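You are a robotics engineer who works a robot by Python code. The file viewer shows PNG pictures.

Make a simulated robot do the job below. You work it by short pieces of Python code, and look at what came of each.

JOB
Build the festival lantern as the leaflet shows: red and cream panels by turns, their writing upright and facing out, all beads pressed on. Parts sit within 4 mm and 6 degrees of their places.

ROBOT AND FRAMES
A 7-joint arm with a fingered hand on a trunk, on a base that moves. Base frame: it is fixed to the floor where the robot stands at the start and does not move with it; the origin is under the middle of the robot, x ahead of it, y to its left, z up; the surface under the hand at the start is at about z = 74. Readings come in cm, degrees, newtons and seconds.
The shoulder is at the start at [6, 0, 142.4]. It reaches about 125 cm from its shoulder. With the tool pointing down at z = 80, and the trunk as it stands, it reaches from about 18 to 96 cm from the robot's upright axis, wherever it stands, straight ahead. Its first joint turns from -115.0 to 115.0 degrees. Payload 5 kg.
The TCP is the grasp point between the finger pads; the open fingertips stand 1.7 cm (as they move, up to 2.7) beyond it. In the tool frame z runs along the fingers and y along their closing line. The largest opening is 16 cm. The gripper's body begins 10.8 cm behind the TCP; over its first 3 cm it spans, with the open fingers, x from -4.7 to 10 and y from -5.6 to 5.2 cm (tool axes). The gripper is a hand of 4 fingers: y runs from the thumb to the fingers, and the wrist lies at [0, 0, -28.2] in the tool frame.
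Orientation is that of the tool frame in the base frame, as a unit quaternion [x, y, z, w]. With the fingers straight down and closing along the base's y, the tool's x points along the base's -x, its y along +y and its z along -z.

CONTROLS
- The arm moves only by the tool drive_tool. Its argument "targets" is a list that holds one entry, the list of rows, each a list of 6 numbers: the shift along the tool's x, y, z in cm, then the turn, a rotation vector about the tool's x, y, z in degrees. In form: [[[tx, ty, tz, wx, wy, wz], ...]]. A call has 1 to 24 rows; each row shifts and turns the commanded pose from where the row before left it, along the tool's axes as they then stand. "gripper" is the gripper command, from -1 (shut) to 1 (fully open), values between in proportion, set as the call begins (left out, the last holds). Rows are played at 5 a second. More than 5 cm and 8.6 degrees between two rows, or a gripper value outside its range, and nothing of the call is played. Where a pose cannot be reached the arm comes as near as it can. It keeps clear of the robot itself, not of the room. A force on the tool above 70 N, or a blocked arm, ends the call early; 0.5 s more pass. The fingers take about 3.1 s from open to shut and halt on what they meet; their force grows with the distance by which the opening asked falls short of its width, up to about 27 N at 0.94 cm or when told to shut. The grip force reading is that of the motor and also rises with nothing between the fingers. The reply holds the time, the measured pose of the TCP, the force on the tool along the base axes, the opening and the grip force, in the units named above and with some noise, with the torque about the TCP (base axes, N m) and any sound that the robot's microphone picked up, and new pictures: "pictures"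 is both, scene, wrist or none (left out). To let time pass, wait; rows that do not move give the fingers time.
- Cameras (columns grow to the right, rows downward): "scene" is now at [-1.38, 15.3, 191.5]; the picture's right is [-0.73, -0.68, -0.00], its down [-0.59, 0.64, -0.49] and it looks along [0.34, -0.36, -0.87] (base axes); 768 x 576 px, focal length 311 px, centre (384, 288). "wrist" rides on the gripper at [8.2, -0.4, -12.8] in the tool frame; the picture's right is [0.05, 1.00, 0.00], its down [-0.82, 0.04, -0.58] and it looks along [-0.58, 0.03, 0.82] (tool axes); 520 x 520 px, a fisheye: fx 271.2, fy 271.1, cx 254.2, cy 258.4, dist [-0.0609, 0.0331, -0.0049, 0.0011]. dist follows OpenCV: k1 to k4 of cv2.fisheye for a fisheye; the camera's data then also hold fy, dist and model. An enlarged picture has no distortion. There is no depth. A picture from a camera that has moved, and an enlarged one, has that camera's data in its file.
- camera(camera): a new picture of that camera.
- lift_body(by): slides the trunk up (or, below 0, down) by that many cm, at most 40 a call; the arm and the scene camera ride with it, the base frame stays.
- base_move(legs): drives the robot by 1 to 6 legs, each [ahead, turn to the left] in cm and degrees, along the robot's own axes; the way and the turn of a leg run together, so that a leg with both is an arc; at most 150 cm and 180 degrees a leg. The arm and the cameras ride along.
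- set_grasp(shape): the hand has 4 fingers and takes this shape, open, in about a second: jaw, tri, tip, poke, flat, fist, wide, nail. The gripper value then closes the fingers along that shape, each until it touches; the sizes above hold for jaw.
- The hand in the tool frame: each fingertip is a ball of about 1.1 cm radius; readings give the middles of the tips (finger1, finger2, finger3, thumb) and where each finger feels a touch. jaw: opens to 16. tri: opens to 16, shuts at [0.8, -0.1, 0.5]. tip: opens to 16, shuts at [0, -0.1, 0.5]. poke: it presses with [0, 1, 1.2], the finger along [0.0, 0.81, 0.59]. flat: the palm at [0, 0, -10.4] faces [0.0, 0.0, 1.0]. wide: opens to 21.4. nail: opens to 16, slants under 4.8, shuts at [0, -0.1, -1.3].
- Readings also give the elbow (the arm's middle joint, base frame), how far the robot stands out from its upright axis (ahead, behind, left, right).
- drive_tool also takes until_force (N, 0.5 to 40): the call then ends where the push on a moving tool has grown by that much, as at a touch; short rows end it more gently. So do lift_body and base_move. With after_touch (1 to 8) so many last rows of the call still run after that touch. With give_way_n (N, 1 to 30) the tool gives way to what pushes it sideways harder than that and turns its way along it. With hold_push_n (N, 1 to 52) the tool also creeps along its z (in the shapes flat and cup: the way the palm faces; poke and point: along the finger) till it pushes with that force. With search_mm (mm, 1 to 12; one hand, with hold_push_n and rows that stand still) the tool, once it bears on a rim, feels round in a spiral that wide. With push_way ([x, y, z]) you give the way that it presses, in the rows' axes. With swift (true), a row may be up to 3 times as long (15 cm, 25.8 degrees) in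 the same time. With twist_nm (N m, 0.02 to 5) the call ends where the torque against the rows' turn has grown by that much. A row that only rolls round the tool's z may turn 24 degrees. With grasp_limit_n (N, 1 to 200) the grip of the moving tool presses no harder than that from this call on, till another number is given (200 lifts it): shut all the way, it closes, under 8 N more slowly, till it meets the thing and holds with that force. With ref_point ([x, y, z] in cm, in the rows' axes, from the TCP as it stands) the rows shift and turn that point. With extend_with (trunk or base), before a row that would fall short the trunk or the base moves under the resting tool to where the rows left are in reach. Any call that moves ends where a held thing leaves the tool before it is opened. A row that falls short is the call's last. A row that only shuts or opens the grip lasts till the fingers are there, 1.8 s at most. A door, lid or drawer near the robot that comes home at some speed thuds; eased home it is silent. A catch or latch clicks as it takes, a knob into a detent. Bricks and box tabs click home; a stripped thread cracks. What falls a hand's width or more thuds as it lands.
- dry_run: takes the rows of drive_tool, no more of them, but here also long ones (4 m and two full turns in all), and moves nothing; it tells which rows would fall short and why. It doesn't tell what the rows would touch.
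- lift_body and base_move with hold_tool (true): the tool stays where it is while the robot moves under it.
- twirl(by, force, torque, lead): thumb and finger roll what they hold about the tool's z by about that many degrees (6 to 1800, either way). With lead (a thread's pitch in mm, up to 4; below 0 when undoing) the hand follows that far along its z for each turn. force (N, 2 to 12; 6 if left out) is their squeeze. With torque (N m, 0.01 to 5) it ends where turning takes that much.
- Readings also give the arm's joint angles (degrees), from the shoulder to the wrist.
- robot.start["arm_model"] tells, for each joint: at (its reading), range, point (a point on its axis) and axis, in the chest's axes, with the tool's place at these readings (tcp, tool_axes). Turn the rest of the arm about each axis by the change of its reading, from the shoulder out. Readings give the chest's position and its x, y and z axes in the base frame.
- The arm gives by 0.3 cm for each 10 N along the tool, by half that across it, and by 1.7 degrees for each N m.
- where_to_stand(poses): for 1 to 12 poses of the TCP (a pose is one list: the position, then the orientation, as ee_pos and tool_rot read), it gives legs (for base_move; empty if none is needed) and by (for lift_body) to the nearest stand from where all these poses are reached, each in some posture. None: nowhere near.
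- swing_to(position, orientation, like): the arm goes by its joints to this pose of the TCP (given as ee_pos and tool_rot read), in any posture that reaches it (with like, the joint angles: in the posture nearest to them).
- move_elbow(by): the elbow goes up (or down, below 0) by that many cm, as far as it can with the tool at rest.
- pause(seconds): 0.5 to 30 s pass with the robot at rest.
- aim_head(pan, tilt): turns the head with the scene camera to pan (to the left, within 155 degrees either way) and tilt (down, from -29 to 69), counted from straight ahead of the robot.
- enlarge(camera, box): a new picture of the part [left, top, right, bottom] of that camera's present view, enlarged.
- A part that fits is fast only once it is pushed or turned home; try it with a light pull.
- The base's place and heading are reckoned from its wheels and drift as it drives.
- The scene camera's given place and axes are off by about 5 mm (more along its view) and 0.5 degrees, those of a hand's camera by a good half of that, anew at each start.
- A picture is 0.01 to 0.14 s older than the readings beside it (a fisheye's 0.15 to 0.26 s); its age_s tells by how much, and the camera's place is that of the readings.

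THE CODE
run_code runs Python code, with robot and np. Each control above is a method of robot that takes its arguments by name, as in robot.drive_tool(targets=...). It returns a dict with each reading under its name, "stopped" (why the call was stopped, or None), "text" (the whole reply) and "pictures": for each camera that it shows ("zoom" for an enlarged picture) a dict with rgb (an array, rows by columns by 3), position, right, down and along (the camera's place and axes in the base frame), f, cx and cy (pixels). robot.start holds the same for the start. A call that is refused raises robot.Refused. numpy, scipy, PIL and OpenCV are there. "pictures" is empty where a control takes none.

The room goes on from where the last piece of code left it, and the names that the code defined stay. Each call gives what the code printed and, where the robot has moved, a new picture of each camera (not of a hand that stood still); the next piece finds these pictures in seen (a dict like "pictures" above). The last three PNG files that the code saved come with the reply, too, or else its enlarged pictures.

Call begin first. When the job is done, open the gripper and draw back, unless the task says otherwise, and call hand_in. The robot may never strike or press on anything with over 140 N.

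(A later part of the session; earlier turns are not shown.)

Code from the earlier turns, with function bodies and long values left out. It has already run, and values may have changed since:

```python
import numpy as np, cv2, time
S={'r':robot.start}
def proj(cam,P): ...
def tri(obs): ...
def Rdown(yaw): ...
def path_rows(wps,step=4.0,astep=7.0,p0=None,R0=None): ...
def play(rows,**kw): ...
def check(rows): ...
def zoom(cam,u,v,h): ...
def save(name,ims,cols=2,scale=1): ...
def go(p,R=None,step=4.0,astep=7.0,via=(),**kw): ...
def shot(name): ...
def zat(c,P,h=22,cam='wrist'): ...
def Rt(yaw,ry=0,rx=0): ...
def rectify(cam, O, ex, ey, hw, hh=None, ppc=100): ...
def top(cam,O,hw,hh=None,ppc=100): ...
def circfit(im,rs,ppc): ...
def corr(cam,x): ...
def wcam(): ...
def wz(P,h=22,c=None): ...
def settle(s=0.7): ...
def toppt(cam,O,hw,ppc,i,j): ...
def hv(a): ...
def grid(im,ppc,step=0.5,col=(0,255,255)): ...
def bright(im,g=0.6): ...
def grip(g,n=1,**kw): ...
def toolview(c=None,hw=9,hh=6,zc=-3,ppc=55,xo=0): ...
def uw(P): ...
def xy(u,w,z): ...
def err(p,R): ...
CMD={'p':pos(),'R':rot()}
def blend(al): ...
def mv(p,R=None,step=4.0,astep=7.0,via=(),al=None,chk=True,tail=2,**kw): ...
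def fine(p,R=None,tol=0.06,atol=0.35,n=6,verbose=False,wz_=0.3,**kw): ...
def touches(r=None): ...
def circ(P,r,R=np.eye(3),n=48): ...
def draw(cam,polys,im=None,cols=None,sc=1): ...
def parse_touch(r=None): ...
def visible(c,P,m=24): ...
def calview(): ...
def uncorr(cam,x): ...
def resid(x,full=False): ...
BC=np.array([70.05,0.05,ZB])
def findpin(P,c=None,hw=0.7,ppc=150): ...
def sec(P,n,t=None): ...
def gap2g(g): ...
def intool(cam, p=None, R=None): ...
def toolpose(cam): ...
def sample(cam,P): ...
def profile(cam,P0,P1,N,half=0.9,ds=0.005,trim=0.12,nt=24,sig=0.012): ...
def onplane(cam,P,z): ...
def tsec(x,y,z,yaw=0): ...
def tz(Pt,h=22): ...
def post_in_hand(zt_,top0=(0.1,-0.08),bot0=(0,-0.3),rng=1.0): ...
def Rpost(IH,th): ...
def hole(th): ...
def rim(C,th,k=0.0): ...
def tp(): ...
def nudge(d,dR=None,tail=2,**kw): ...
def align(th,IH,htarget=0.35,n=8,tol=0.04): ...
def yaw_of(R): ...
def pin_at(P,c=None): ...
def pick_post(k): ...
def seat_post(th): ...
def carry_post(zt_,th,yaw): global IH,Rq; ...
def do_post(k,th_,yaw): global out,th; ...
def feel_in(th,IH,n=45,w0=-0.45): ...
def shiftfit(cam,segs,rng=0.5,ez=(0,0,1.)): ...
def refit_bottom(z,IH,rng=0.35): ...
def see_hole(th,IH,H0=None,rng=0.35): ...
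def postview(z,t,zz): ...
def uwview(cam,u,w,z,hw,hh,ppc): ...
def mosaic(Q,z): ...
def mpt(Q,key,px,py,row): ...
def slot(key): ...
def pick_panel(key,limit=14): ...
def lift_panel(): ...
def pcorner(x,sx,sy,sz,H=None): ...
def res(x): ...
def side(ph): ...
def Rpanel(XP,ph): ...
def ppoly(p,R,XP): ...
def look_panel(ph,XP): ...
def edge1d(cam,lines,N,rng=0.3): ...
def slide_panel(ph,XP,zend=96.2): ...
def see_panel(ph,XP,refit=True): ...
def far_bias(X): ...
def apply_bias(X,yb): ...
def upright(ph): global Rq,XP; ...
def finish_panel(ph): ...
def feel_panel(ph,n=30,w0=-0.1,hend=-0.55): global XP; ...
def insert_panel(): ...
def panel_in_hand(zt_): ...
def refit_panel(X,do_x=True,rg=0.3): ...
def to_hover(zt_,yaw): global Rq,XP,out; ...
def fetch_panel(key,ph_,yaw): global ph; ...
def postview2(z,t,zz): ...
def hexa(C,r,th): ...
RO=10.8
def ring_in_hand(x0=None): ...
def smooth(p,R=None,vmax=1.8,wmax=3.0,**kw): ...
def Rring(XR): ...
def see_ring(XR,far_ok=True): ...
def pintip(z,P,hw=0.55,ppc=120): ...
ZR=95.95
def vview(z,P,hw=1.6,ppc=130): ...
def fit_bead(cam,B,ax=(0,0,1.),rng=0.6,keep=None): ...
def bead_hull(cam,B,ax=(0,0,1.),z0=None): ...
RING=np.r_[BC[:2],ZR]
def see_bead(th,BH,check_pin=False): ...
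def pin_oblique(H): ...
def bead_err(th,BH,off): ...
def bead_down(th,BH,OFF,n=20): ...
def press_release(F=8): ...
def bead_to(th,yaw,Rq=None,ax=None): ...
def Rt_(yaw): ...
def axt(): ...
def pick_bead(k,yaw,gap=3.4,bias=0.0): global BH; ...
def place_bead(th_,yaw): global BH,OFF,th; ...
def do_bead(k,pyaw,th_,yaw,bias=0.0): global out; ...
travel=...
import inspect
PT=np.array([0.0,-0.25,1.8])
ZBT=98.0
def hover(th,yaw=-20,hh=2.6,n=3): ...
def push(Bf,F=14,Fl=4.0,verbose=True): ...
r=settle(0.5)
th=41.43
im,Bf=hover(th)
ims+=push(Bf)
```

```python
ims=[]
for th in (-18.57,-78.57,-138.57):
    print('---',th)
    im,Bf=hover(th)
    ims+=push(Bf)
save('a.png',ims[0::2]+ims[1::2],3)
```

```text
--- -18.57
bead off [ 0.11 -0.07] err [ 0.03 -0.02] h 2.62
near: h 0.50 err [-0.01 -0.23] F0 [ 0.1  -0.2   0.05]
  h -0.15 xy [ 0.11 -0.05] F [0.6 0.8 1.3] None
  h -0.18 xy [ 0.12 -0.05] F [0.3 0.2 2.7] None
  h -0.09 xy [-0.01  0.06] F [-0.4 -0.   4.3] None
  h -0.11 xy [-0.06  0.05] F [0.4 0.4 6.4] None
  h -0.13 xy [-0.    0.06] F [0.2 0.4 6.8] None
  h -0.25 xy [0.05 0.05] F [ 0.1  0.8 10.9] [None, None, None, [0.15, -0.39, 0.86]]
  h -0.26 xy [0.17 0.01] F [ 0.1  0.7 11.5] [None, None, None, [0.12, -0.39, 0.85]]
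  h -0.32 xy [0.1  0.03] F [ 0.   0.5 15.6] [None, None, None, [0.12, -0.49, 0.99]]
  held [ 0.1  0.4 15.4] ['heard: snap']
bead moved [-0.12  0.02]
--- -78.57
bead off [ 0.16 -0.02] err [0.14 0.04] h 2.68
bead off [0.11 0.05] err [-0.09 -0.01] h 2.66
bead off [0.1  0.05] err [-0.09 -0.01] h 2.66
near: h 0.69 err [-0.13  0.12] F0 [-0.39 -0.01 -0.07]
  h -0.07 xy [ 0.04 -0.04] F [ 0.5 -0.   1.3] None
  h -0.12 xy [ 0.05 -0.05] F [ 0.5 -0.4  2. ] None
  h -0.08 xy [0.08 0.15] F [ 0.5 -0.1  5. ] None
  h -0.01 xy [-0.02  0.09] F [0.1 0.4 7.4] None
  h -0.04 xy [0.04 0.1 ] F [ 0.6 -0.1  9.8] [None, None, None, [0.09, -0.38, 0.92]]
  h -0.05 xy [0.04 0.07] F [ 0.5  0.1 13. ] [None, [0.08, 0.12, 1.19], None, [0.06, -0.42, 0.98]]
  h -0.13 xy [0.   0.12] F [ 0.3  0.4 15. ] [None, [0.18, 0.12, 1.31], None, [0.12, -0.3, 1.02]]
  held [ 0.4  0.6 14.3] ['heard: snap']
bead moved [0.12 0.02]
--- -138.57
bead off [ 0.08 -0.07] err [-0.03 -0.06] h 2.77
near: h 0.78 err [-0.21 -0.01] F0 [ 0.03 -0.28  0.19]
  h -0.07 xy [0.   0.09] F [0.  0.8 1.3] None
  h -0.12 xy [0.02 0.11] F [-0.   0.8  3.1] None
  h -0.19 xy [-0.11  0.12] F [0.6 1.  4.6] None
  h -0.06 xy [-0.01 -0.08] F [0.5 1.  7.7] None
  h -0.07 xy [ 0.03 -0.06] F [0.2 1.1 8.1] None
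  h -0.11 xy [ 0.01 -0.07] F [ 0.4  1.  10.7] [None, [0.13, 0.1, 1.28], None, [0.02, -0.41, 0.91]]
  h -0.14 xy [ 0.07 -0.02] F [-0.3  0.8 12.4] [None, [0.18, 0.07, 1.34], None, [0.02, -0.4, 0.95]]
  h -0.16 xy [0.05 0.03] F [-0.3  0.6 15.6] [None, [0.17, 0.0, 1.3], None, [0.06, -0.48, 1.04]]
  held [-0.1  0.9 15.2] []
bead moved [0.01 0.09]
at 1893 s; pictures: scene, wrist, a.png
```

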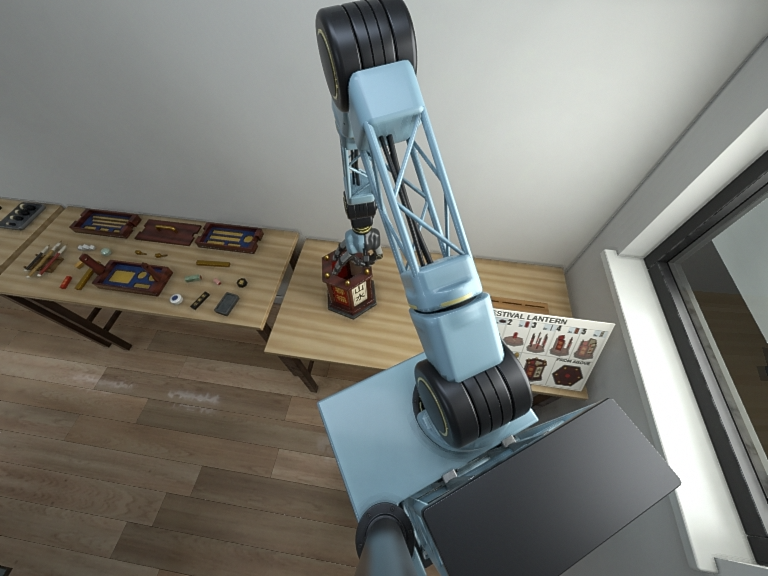

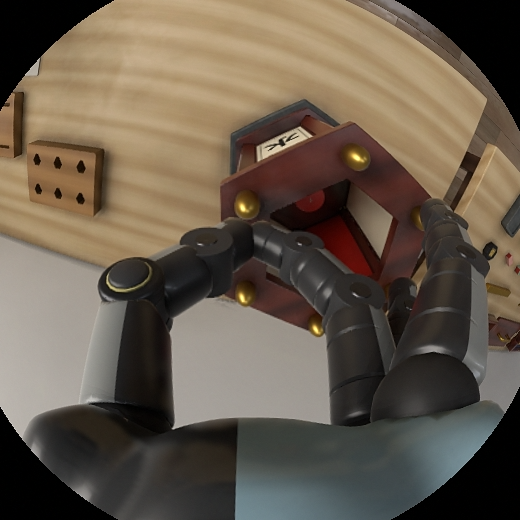

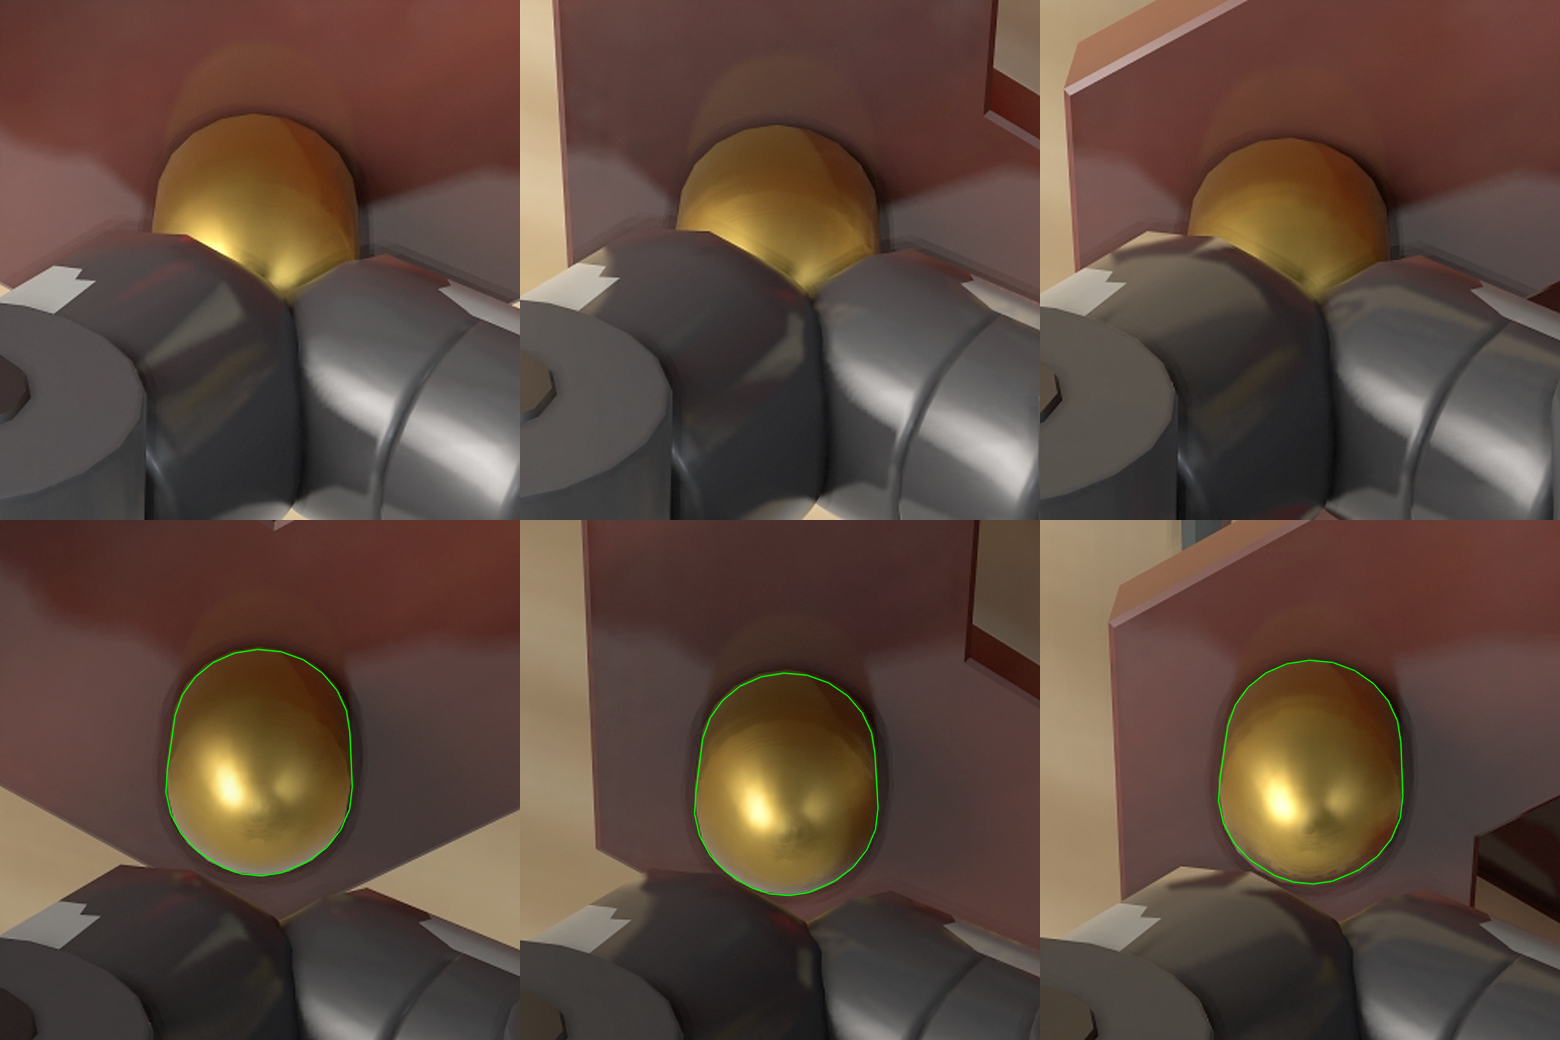

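```python
HEARD=[]
def upd(r):
    if 'ee_pos' in r: S['r']=r
    for l in r['text'].split('\n'):
        if 'heard' in l: HEARD.append((r.get('t'),l));print('   >>',r.get('t'),l)
    return r
BH0=np.array([0.0,-0.17,1.88])
def pulltest(th,yaw,Fp=1.6):
    R=Rdown(yaw);B=np.r_[hole(th)[:2],ZR]
    tgt=B+[0,0,4.2]-R@BH0
    if CMD['p'][2]<102: nudge([0,0,102.3-CMD['p'][2]],step=1)
    grip(gap2g(3.6),2,grasp_limit_n=8)
    travel(tgt,yaw,zsafe=max(103.5,CMD['p'][2]));settle();fine(tgt,R,tol=0.1,n=3)
    for hh in (4.2,1.2):
        if hh<4: nudge([0,0,-3.0],step=0.6,until_force=4)
        for i in range(2):
            settle(0.5);z=wz(B+[0,0,1],26);Bf,im=fit_bead(z,B,rng=0.4)
            p,Rc=toolpose(z);Q=p+Rc@BH0;e=(Bf-Q)*[1,1,0];print('err',e[:2].round(2),'h %.2f'%(Q[2]-ZR))
            if np.linalg.norm(e)<0.1: break
            nudge(e*0.9)
    r=settle(1.0);F0=np.array(r['mean force'])
    nudge([0,0,-(Q[2]-ZR-0.4)],step=0.3)
    for i in range(10):
        r=settle(0.6);p,Rc=tp();h=(p+Rc@BH0)[2]-ZR
        if r['mean force'][2]-F0[2]>0.8 or h<0.03: break
        nudge([0,0,-0.08],tail=1)
    print('down h %.2f'%h,(np.array(r['mean force'])-F0).round(1))
    grip(-1,6,grasp_limit_n=8);r=settle(1.0);print('gap',r['finger_gap'],'gf',r['grip_force'],(np.array(r['mean force'])-F0).round(1))
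    im0=bright(wz(B+[0,0,0.8],30)['rgb'],0.7);p,Rc=tp();h0=(p+Rc@BH0)[2]
    for i in range(10):
        nudge([0,0,0.08],tail=1);r=settle(1.0);f=np.array(r['mean force'])-F0;p,Rc=tp();h=(p+Rc@BH0)[2]-h0
        print('  rise %.2f'%h,f.round(1),r['finger_gap'])
        if f[2]<-Fp or h>0.35: break
    im1=bright(wz(B+[0,0,0.8],30)['rgb'],0.7)
    for i in range(14):
        nudge([0,0,-0.08],tail=1);r=settle(0.6);f=np.array(r['mean force'])-F0
        if f[2]>1.5: break
    p,Rc=tp();print('back %.2f'%((p+Rc@BH0)[2]-h0),f.round(1))
    grip(gap2g(3.6),2);settle();nudge([0,0,4.2],step=1);settle()
    z=wz(B+[0,0,1],26);B2,im2=fit_bead(z,B,rng=0.3);print('bead off',(B2-B)[:2].round(2))
    return [im0,im1,im2]
ims=pulltest(-138.57,-48.57)
save('a.png',ims,3)
```

```text
err [-0.08 -0.08] h 4.35
err [ 0.06 -0.04] h 4.37
err [-0.01 -0.08] h 1.38
down h -0.05 [-0.4  0.4 -0.1]
gap 2.27 gf 3.6 [ 0.   0.  -0.2]
  rise 0.22 [-0.2 -0.2  0.3] 1.76
  rise 0.27 [-0.7 -0.1 -1.3] 1.76
  rise 0.37 [-0.6 -0.4 -1.2] 1.76
back 0.20 [-0.8 -0.   1.6]
bead off [ 0.11 -0.04]
at 1927 s; pictures: scene, wrist, a.png
```

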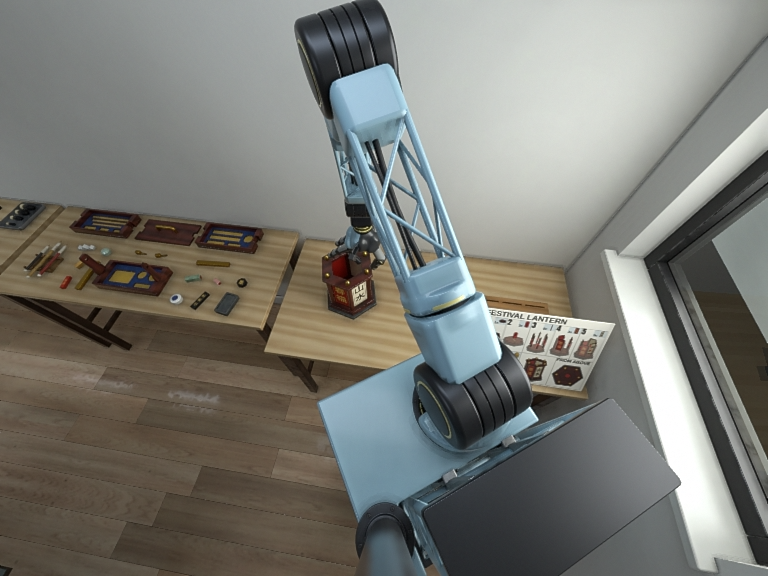

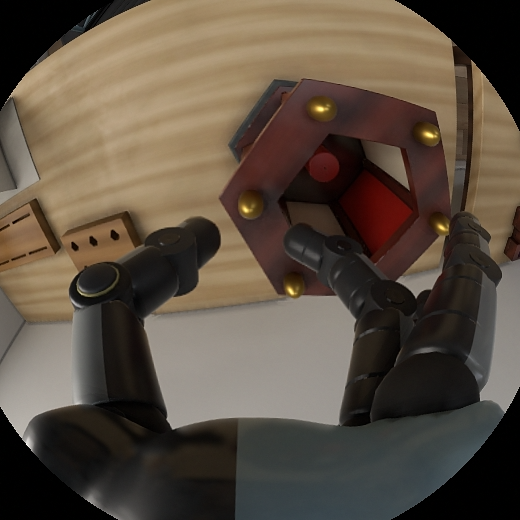

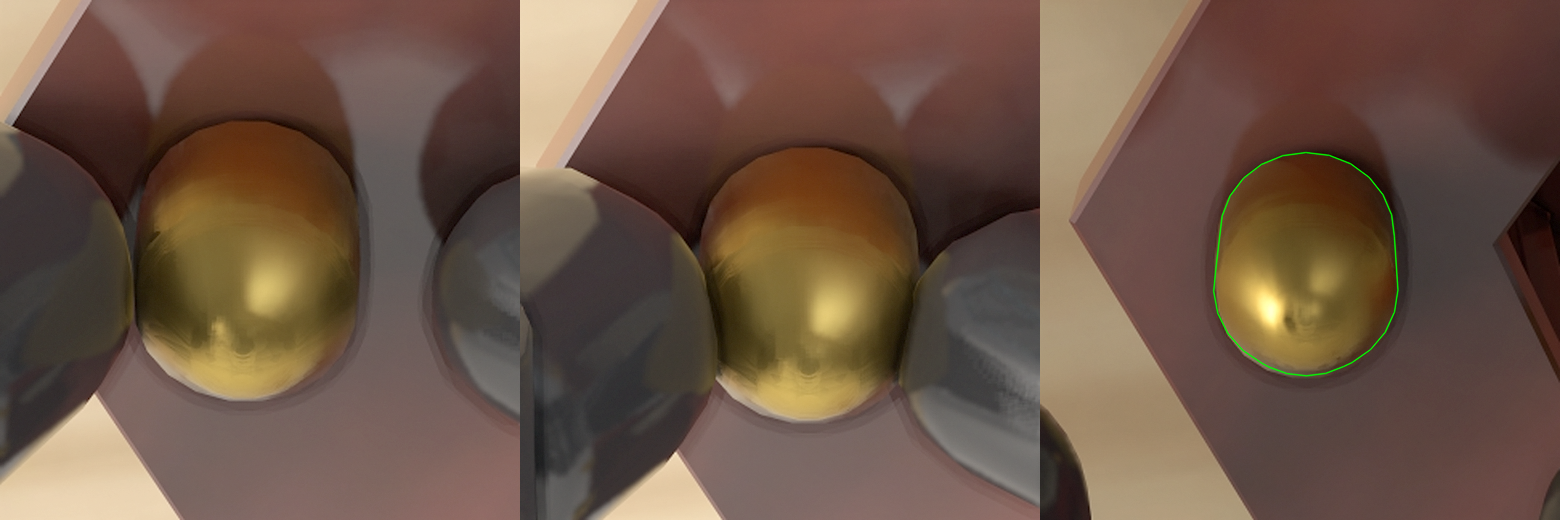

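```python
src=inspect.getsource(pulltest).replace("grip(-1,6,grasp_limit_n=8);r=settle(1.0);","grip(-1,6,grasp_limit_n=8);settle(1.5);r=settle(1.0);")
exec(src)
ims=pulltest(41.43,-48.57)
save('a.png',ims,3)
```

```text
err [ 0.12 -0.22] h 4.27
err [0.03 0.07] h 4.20
err [0.12 0.  ] h 1.43
err [-0.07 -0.01] h 1.25
down h -0.11 [ 0.1 -0.2  0.4]
gap 2.49 gf 7.8 [0.1 1.2 0.3]
  rise 0.12 [ 0.3  0.2 -1.7] 2.43
back 0.12 [-0.1  0.9  3.2]
bead off [ 0.05 -0.12]
at 1960 s; pictures: scene, wrist, a.png
```

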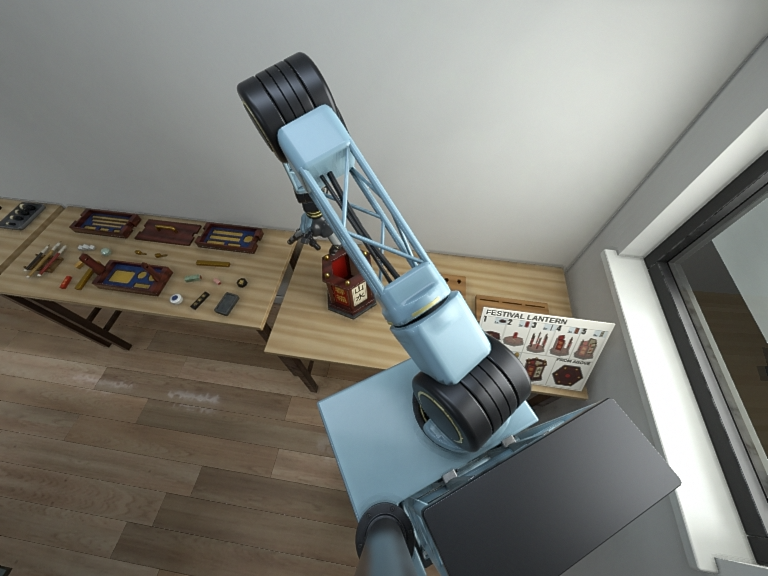

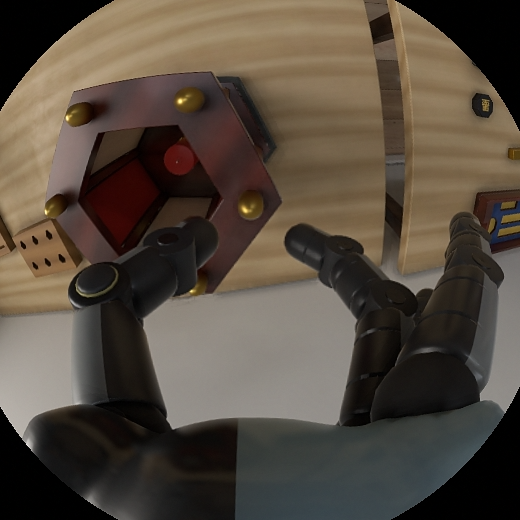

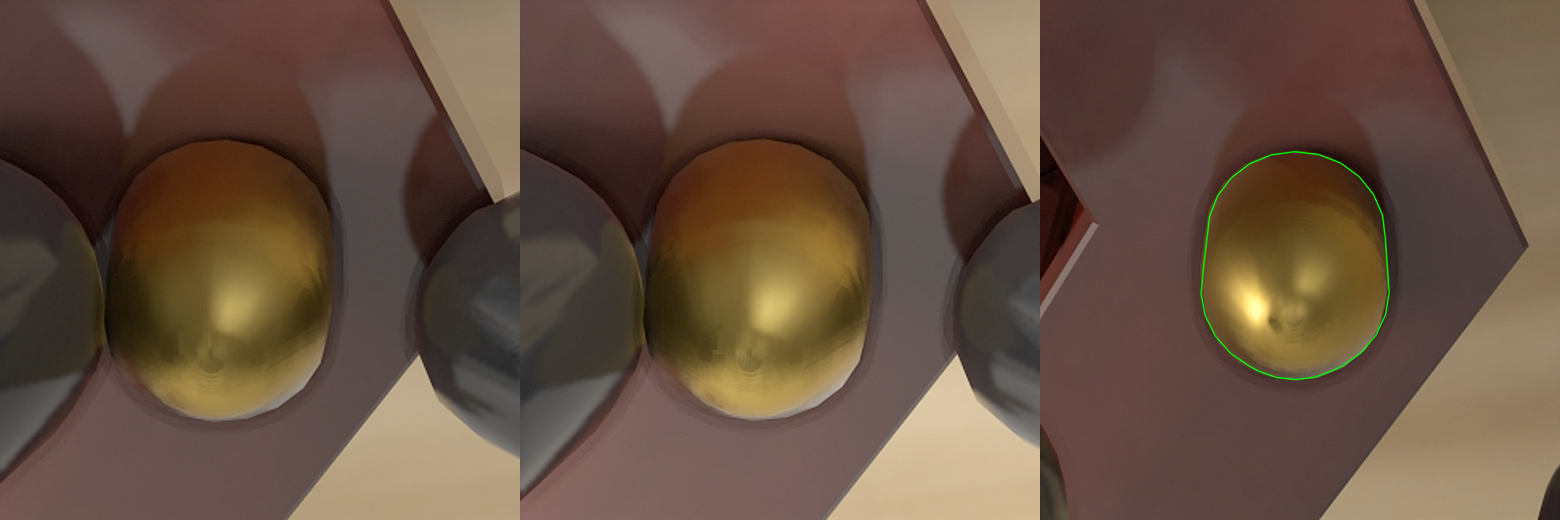

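```python
src2=src.replace("or h<0.03: break","or h<0.24: break").replace("(Q[2]-ZR-0.4)","(Q[2]-ZR-0.55)")
exec(src2)
ims=pulltest(41.43,-48.57)
save('a.png',ims,3)
```

```text
err [ 0.16 -0.15] h 4.27
err [-0.01  0.01] h 4.23
err [-0.08  0.08] h 1.09
err [ 0.02 -0.03] h 1.15
down h 0.23 [-0.   0.1 -0. ]
gap 1.45 gf 8.1 [-0.4 -0.1  0. ]
  rise 0.04 [-0.1 -0.   0.2] 1.41
  rise 0.21 [-0.2 -0.4 -0.8] 1.4
  rise 0.17 [-0.2 -0.5 -2.3] 1.4
back 0.04 [-0.3 -0.5  2.4]
bead off [ 0.06 -0.04]
at 1997 s; pictures: scene, wrist, a.png
```

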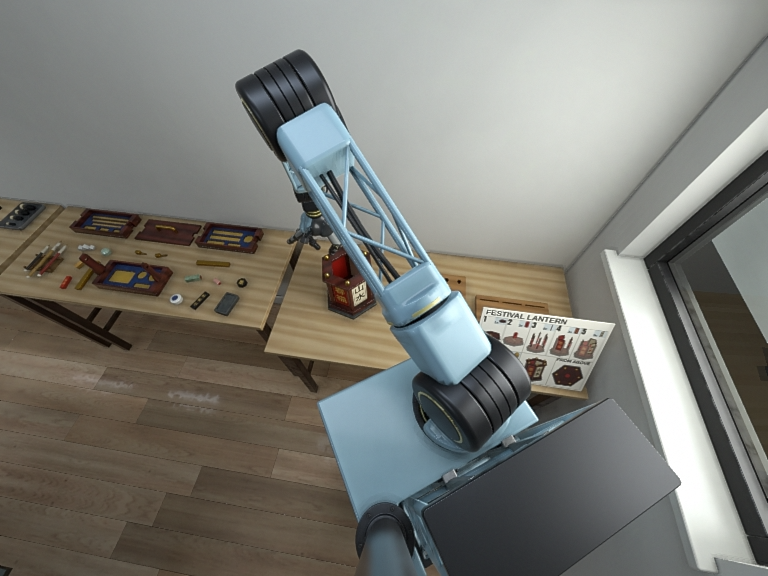

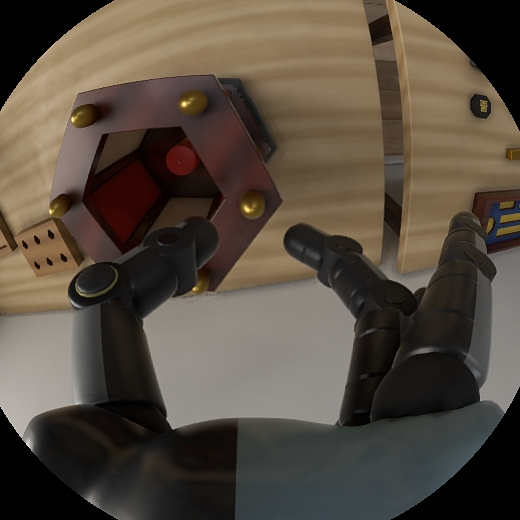

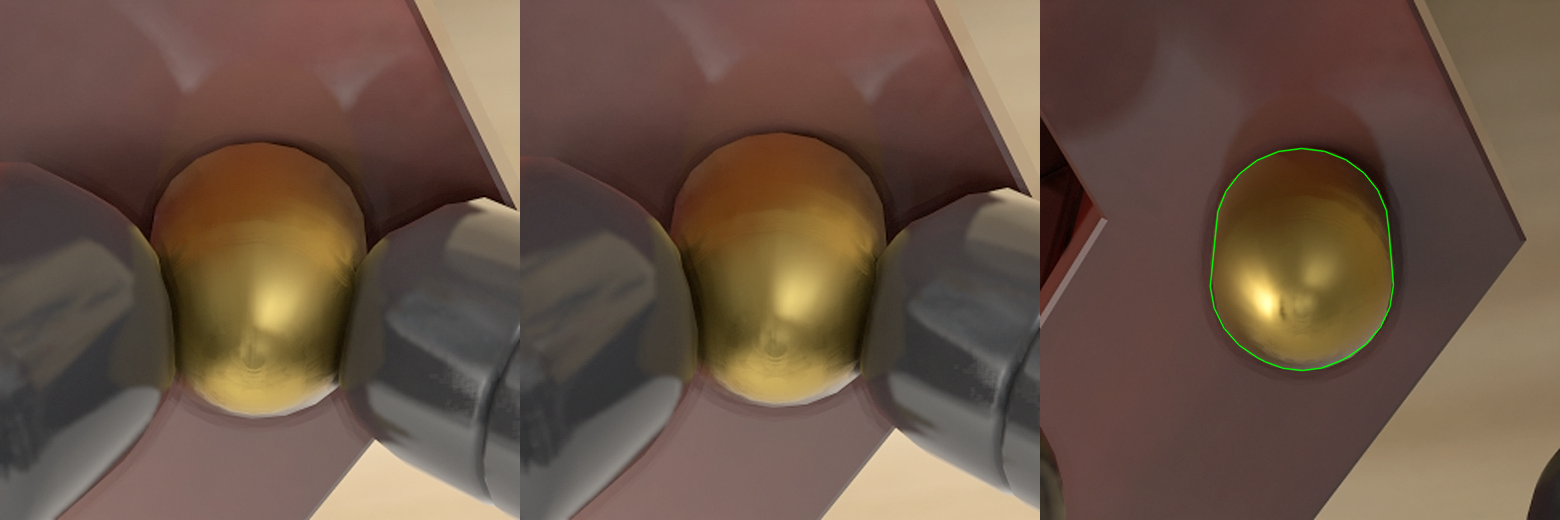

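```python
ims=[]
for th,yaw in ((-138.57,-48.57),(-78.57,11.43),(101.43,11.43)):
    print('---',th)
    ims+=pulltest(th,yaw,Fp=1.7)
save('a.png',ims,3,scale=0.8)
```

```text
--- -138.57
err [ 0.03 -0.09] h 4.29
err [ 0.04 -0.05] h 1.33
down h 0.16 [ 0.6 -0.1 -0.2]
gap 1.18 gf 8.2 [-0.3 -0.2 -0.1]
  rise 0.02 [-0.3 -0.  -0.6] 1.18
  rise 0.19 [ 0.1  0.1 -1.3] 1.17
  rise 0.19 [ 0.2 -0.  -1.6] 1.17
  rise 0.20 [ 0.   0.3 -2.6] 1.17
back -0.04 [-0.1 -0.1  2.7]
bead off [-0.01 -0.08]
--- -78.57
err [0.05 0.02] h 4.18
err [-0.11  0.01] h 1.19
err [0.11 0.07] h 1.36
down h 0.18 [ 0.1 -0.3 -0.1]
gap 1.28 gf 7.8 [ 0.2 -0.4 -0.1]
  rise 0.05 [ 0.  -0.2 -0. ] 1.28
  rise 0.21 [ 0.3 -0.  -0.6] 1.28
  rise 0.24 [ 0.2  0.  -0.7] 1.28
  rise 0.34 [-0.1  0.3 -2.6] 1.28
back -0.09 [-0.  -0.6  2.5]
bead off [ 0.11 -0.07]
--- 101.43
err [ 0.03 -0.06] h 4.13
err [ 0.12 -0.01] h 1.12
err [0.08 0.12] h 1.17
down h 0.19 [-0.2 -0.2 -0.4]
gap 1.44 gf 7.5 [-0.1 -0.5 -0.6]
  rise 0.02 [-0.1 -0.6 -1.5] 1.44
  rise 0.11 [-0.2 -1.  -2.4] 1.44
back -0.05 [ 0.1 -0.7  2.4]
bead off [0.03 0.02]
at 2106 s; pictures: scene, wrist, a.png
```

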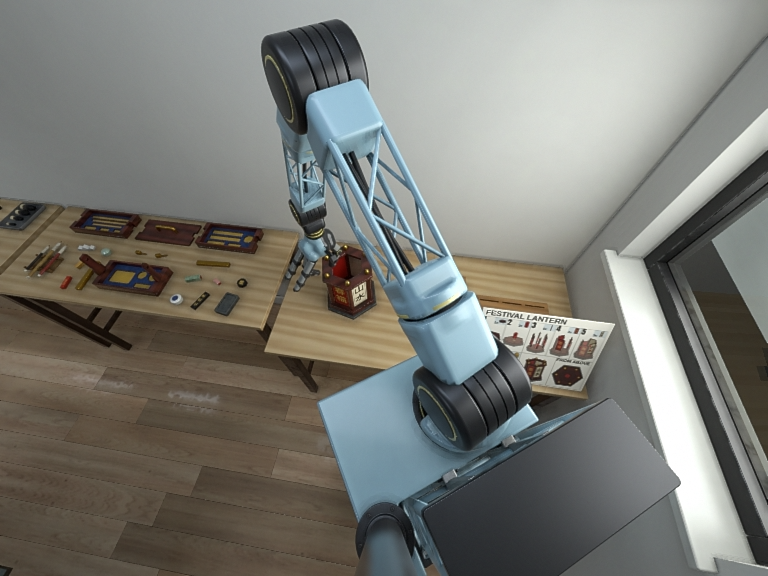

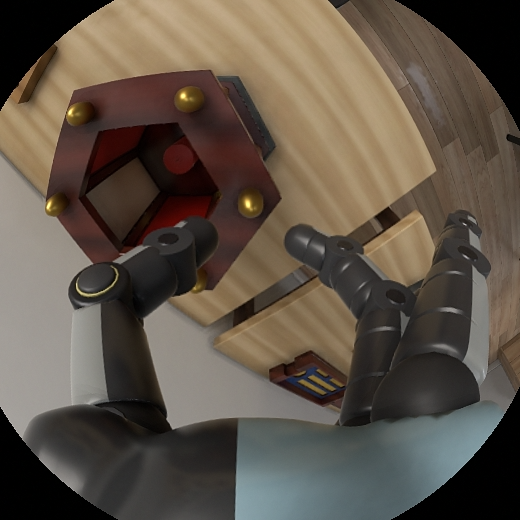

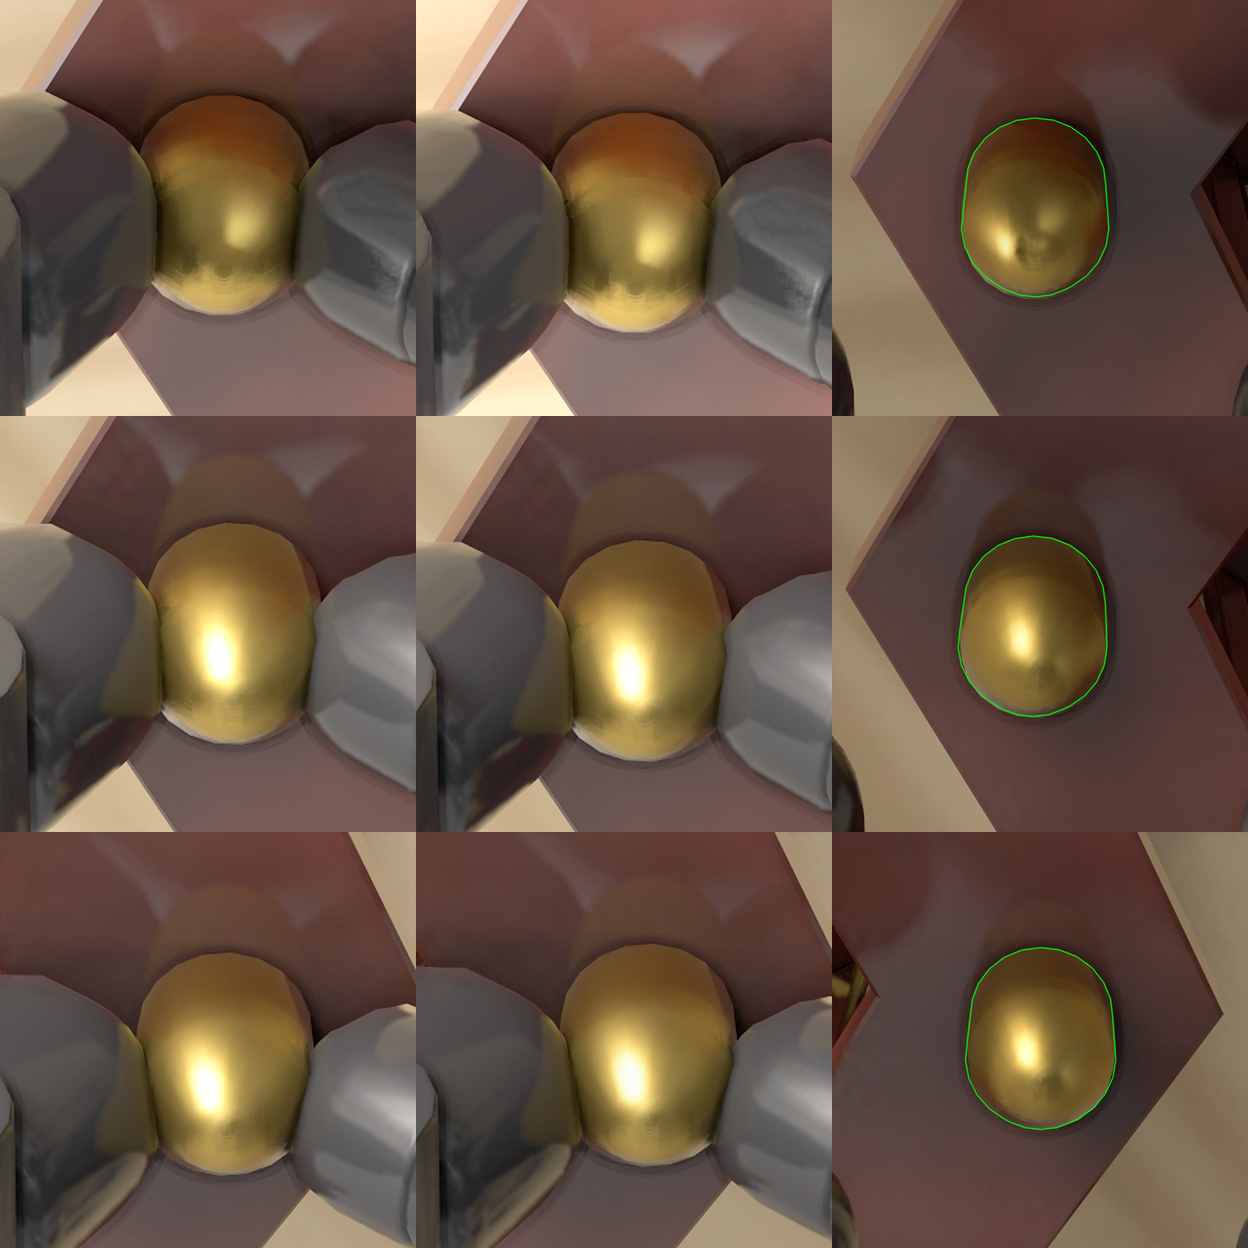

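```python
ims=[]
for th,yaw in ((161.43,71.43),(-18.57,71.43)):
    print('---',th)
    ims+=pulltest(th,yaw,Fp=1.7)
save('a.png',ims,3,scale=0.8)
print(HEARD)
```

```text
--- 161.43
err [0.   0.08] h 4.03
err [0.05 0.2 ] h 1.06
err [ 0.03 -0.06] h 1.07
down h 0.14 [0.1 0.3 0.3]
gap 1.43 gf 8.1 [ 0.2  0.2 -0.1]
  rise 0.03 [ 0.4 -0.2  0.1] 1.43
  rise 0.05 [ 0.4 -0.1 -0.1] 1.42
  rise 0.14 [ 0.2  0.2 -0.7] 1.42
   >> 2135.5 heard: pop
  rise 0.42 [ 0.2 -0.2 -0.3] 1.32
back 0.04 [ 0.3 -0.   2.3]
bead off [0.03 0.17]
--- -18.57
err [-0.03 -0.04] h 4.23
err [-0.09 -0.11] h 1.27
err [-0.06 -0.03] h 1.32
down h 0.16 [ 0.  -0.8  0.1]
gap 1.41 gf 8.0 [ 0.1 -0.7  0. ]
  rise 0.06 [ 0.6 -0.5 -1.1] 1.41
  rise 0.06 [ 0.2 -0.6 -1.1] 1.41
  rise 0.10 [-0.2 -0.4 -1.8] 1.4
back -0.16 [-0.1 -0.4  2.5]
bead off [0.05 0.03]
[(2135.5, 'heard: pop')]
at 2186 s; pictures: scene, wrist, a.png
```

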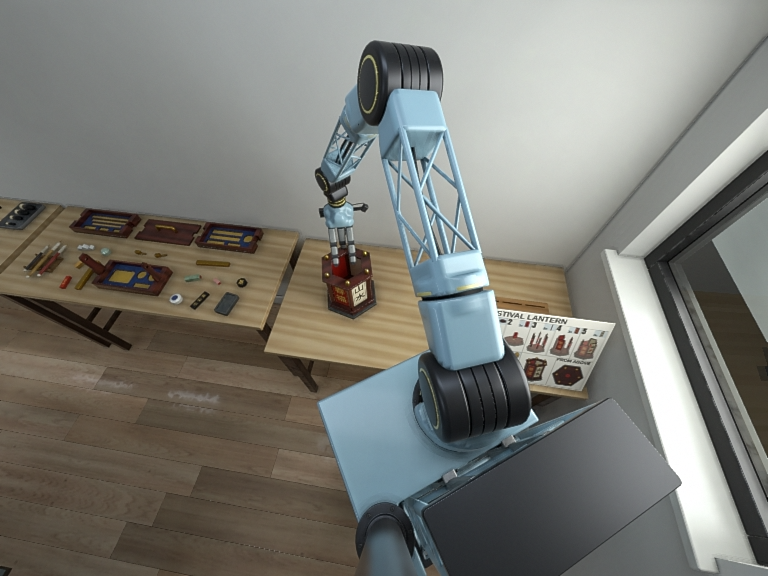

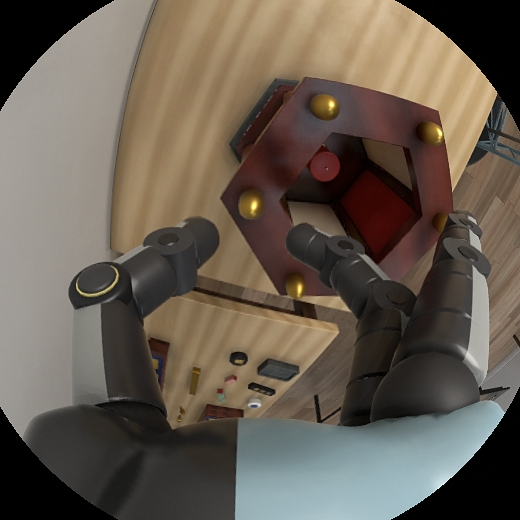

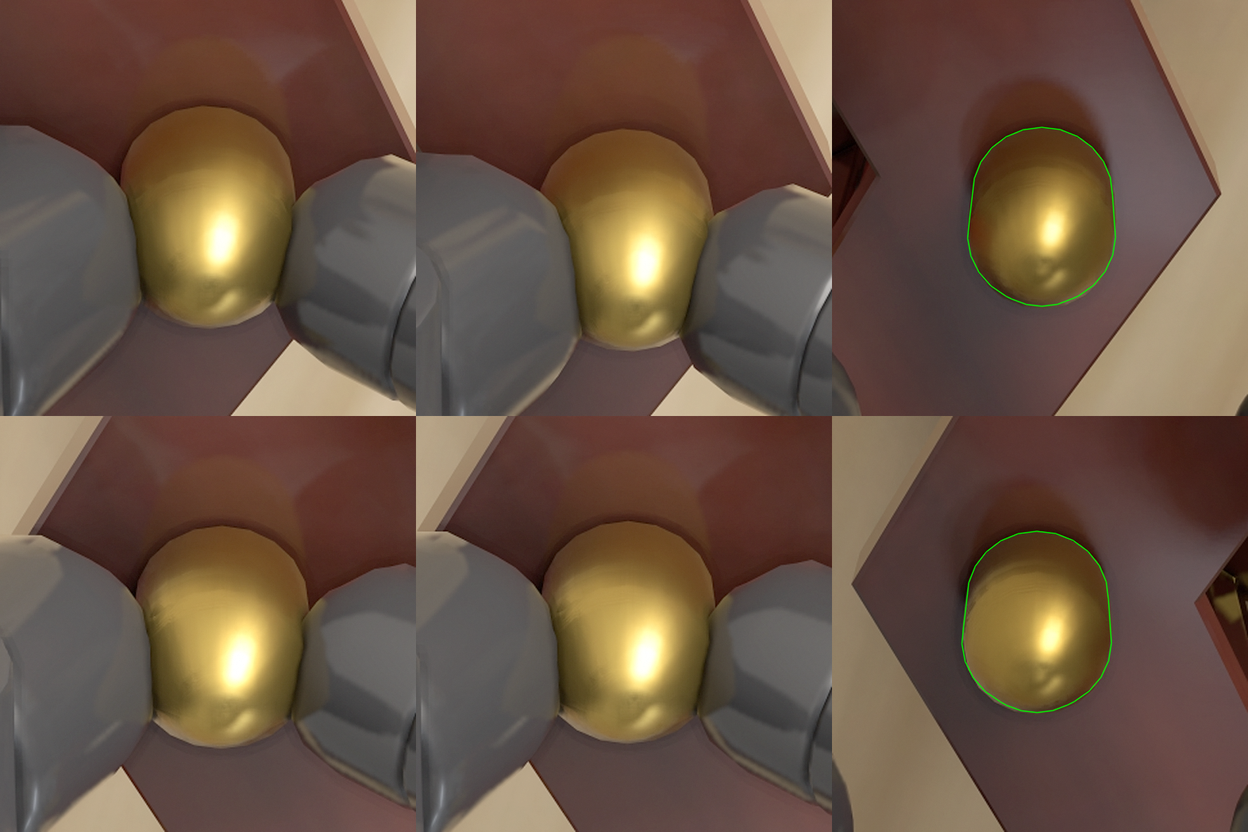

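```python
nudge([0,0,2.0],step=1)
travel([70,0,104],-20,zsafe=104)
r=grip(gap2g(0.2),2,grasp_limit_n=200);r=settle(1.5);print(r['fingertips'],r['finger_gap'],r['grip_force'])
th=161.43
im,Bf=hover(th)
ims=push(Bf)
save('a.png',ims,2);print(HEARD)
```

```text
[[2.98, 10.24, 0.04], [-0.06, 0.69, 0.56], [-2.99, 9.75, 0.28], [0.04, -0.83, 0.29]] 0.0 26.7
bead off [0.06 0.06] err [-0.05 -0.05] h 2.50
near: h 0.45 err [-0.13 -0.21] F0 [-0.16  0.01 -0.02]
   >> 2206.9 heard: snap
  h -0.18 xy [ 0.17 -0.01] F [0.2 0.2 3.1] None
  h -0.20 xy [0.21 0.01] F [ 0.3 -0.   5.1] [None, None, None, [0.07, -0.24, 0.98]]
  h -0.20 xy [0.16 0.05] F [ 0.5 -0.1  5.9] [None, None, None, [0.1, -0.18, 0.94]]
  h -0.28 xy [ 0.19 -0.12] F [ 0.1  0.3 10.9] [None, [0.1, 0.45, 1.54], None, [0.12, -0.42, 1.11]]
  h -0.24 xy [ 0.11 -0.23] F [-0.2  0.5 13.7] [None, [0.07, 0.39, 1.7], None, [0.13, -0.47, 1.2]]
  h -0.35 xy [ 0.26 -0.1 ] F [ 0.2  0.1 18.6] [None, [0.15, 0.51, 1.72], None, [0.11, -0.47, 1.15]]
  held [ 0.2  0.1 18.5] ['heard: snap']
bead moved [-0.05 -0.08]
[(2135.5, 'heard: pop'), (2206.9, 'heard: snap')]
at 2218 s; pictures: scene, wrist, a.png
```

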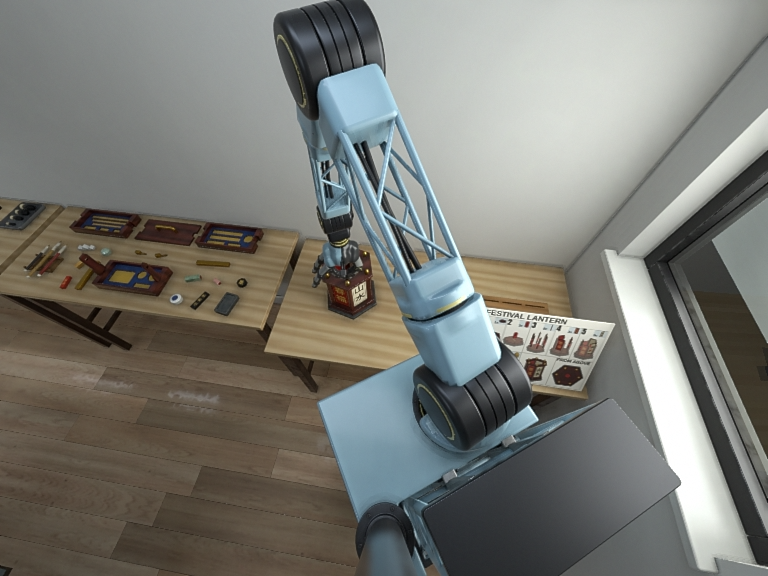

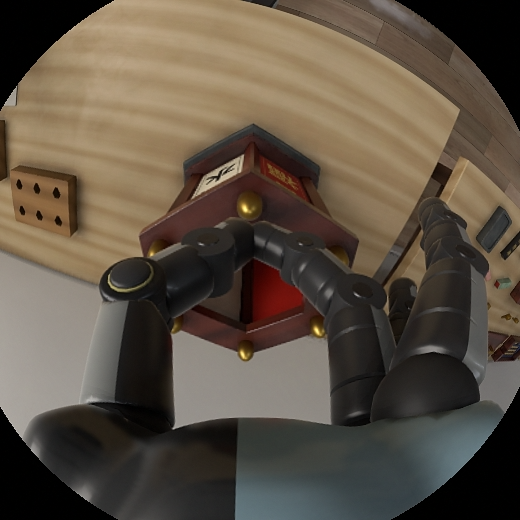

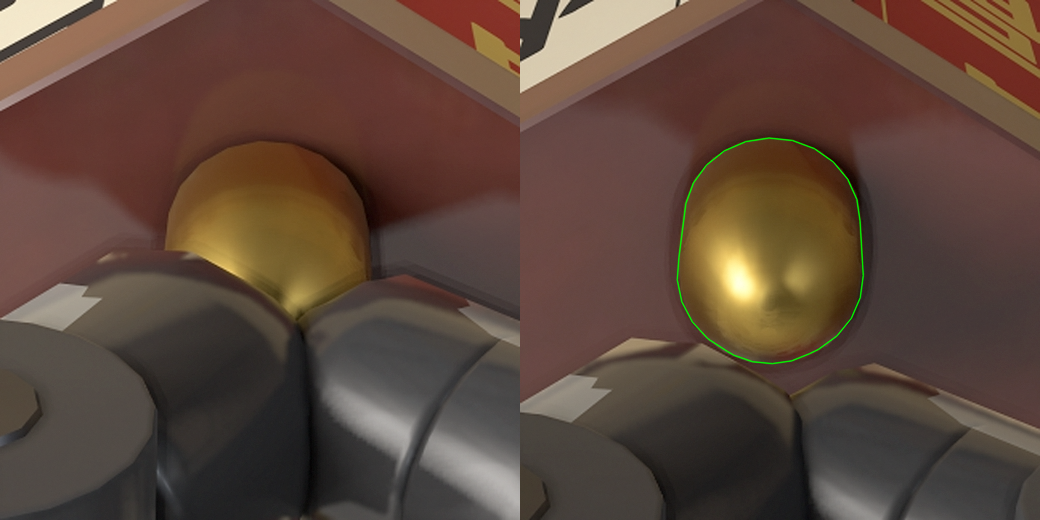

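```python
ims=[]
for th in (101.43,41.43,-18.57,-78.57,-138.57):
    print('---',th)
    im,Bf=hover(th)
    ims+=push(Bf,F=8,verbose=False)[1:]
save('a.png',ims,3,scale=0.7);print(HEARD)
```

```text
--- 101.43
bead off [ 0.22 -0.1 ] err [ 0.3  -0.06] h 2.76
bead off [ 0.18 -0.16] err [-0.09 -0.02] h 2.59
bead off [ 0.13 -0.16] err [-0.01 -0.07] h 2.57
near: h 0.51 err [-0.17 -0.24] F0 [0.17 0.25 0.16]
  held [-0.2 -0.2  9.3] []
bead moved [-0.09  0.06]
--- 41.43
bead off [ 0.22 -0.04] err [ 0.08 -0.13] h 2.72
bead off [ 0.2  -0.14] err [0. 0.] h 2.66
near: h 0.47 err [ 0.03 -0.2 ] F0 [-0.05 -0.2  -0.24]
  held [0.  0.3 9.8] []
bead moved [-0.11  0.21]
--- -18.57
bead off [ 0.1  -0.17] err [ 0.09 -0.11] h 2.56
bead off [ 0.11 -0.15] err [ 0.09 -0.1 ] h 2.56
bead off [ 0.03 -0.03] err [-0.    0.03] h 2.57
near: h 0.68 err [-0.19 -0.09] F0 [0.18 0.18 0.  ]
  held [-0.1  0.1  9. ] []
bead moved [ 0.16 -0.  ]
--- -78.57
bead off [0.09 0.04] err [-0.    0.02] h 2.69
near: h 0.63 err [-0.17  0.15] F0 [0.05 0.08 0.07]
  held [-0.4  0.   9.7] []
bead moved [-0.05 -0.12]
--- -138.57
bead off [0.12 0.04] err [0.2  0.03] h 2.68
bead off [0.16 0.09] err [-0.03  0.02] h 2.68
near: h 0.57 err [ 0.2  -0.02] F0 [-0.16 -0.18  0.06]
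  held [ 0.3 -0.1 10.8] []
bead moved [-0.01  0.05]
[(2135.5, 'heard: pop'), (2206.9, 'heard: snap')]
at 2349 s; pictures: scene, wrist, a.png
```

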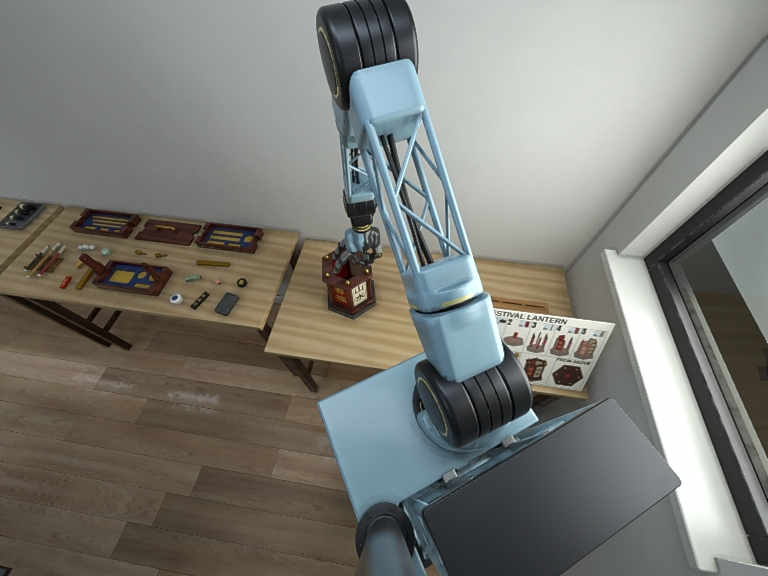

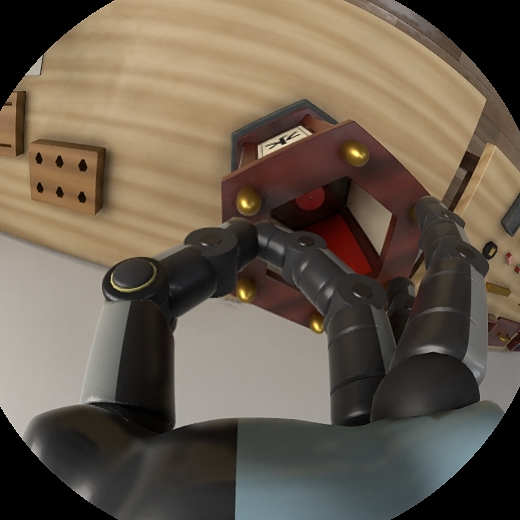

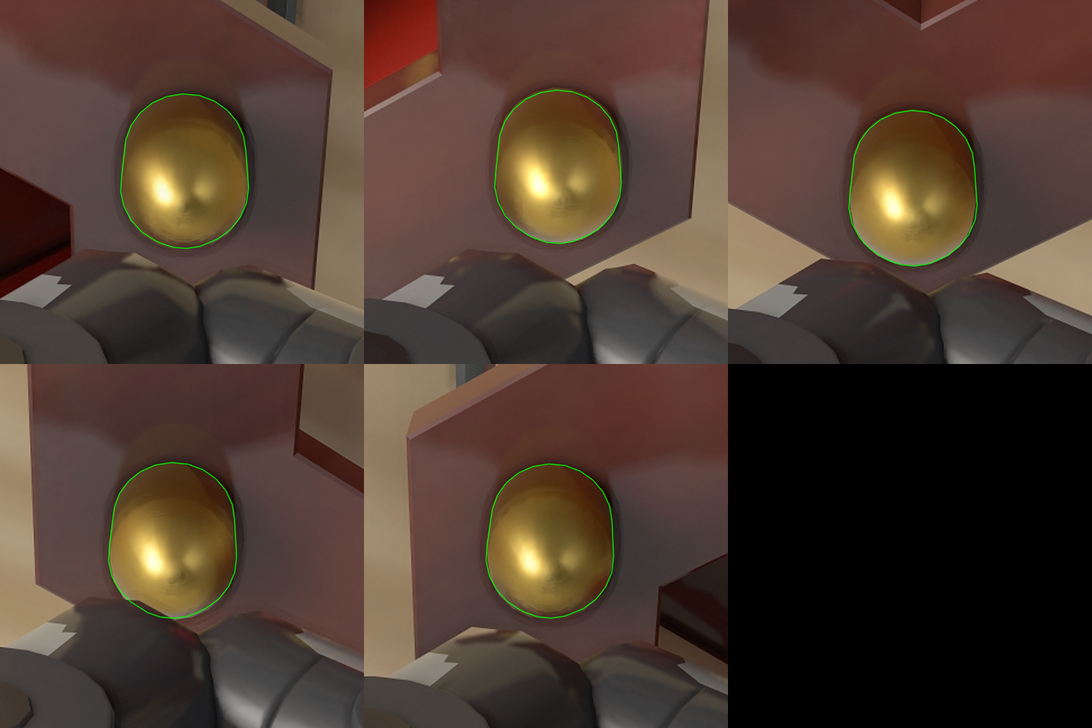

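```python
nudge([0,0,5],step=1.5)
travel([76,-2,112],-20,zsafe=112)
grip(1.0,2);settle(1.5)
z=wz(np.r_[BC[:2],ZR-2],150)
hexr=np.array([RING+RO*hv(41.43+60*i) for i in range(7)])
polys=[hexr]+[circ(np.r_[hole(41.43+60*i)[:2],ZR],0.885) for i in range(6)]
im1=draw(z,polys,bright(z['rgb'],0.7))
c=robot.camera(camera='scene')['pictures']['scene']
u,v=proj(c,np.r_[BC[:2],86])[0]
z2=zoom('scene',u,v,42)
z3=zoom('scene',548,350,52)
save('a.png',[im1,bright(z2['rgb'],0.8)],2)
save('b.png',[z3['rgb']],1)
```

```text
at 2357 s; pictures: scene, wrist, a.png, b.png
```

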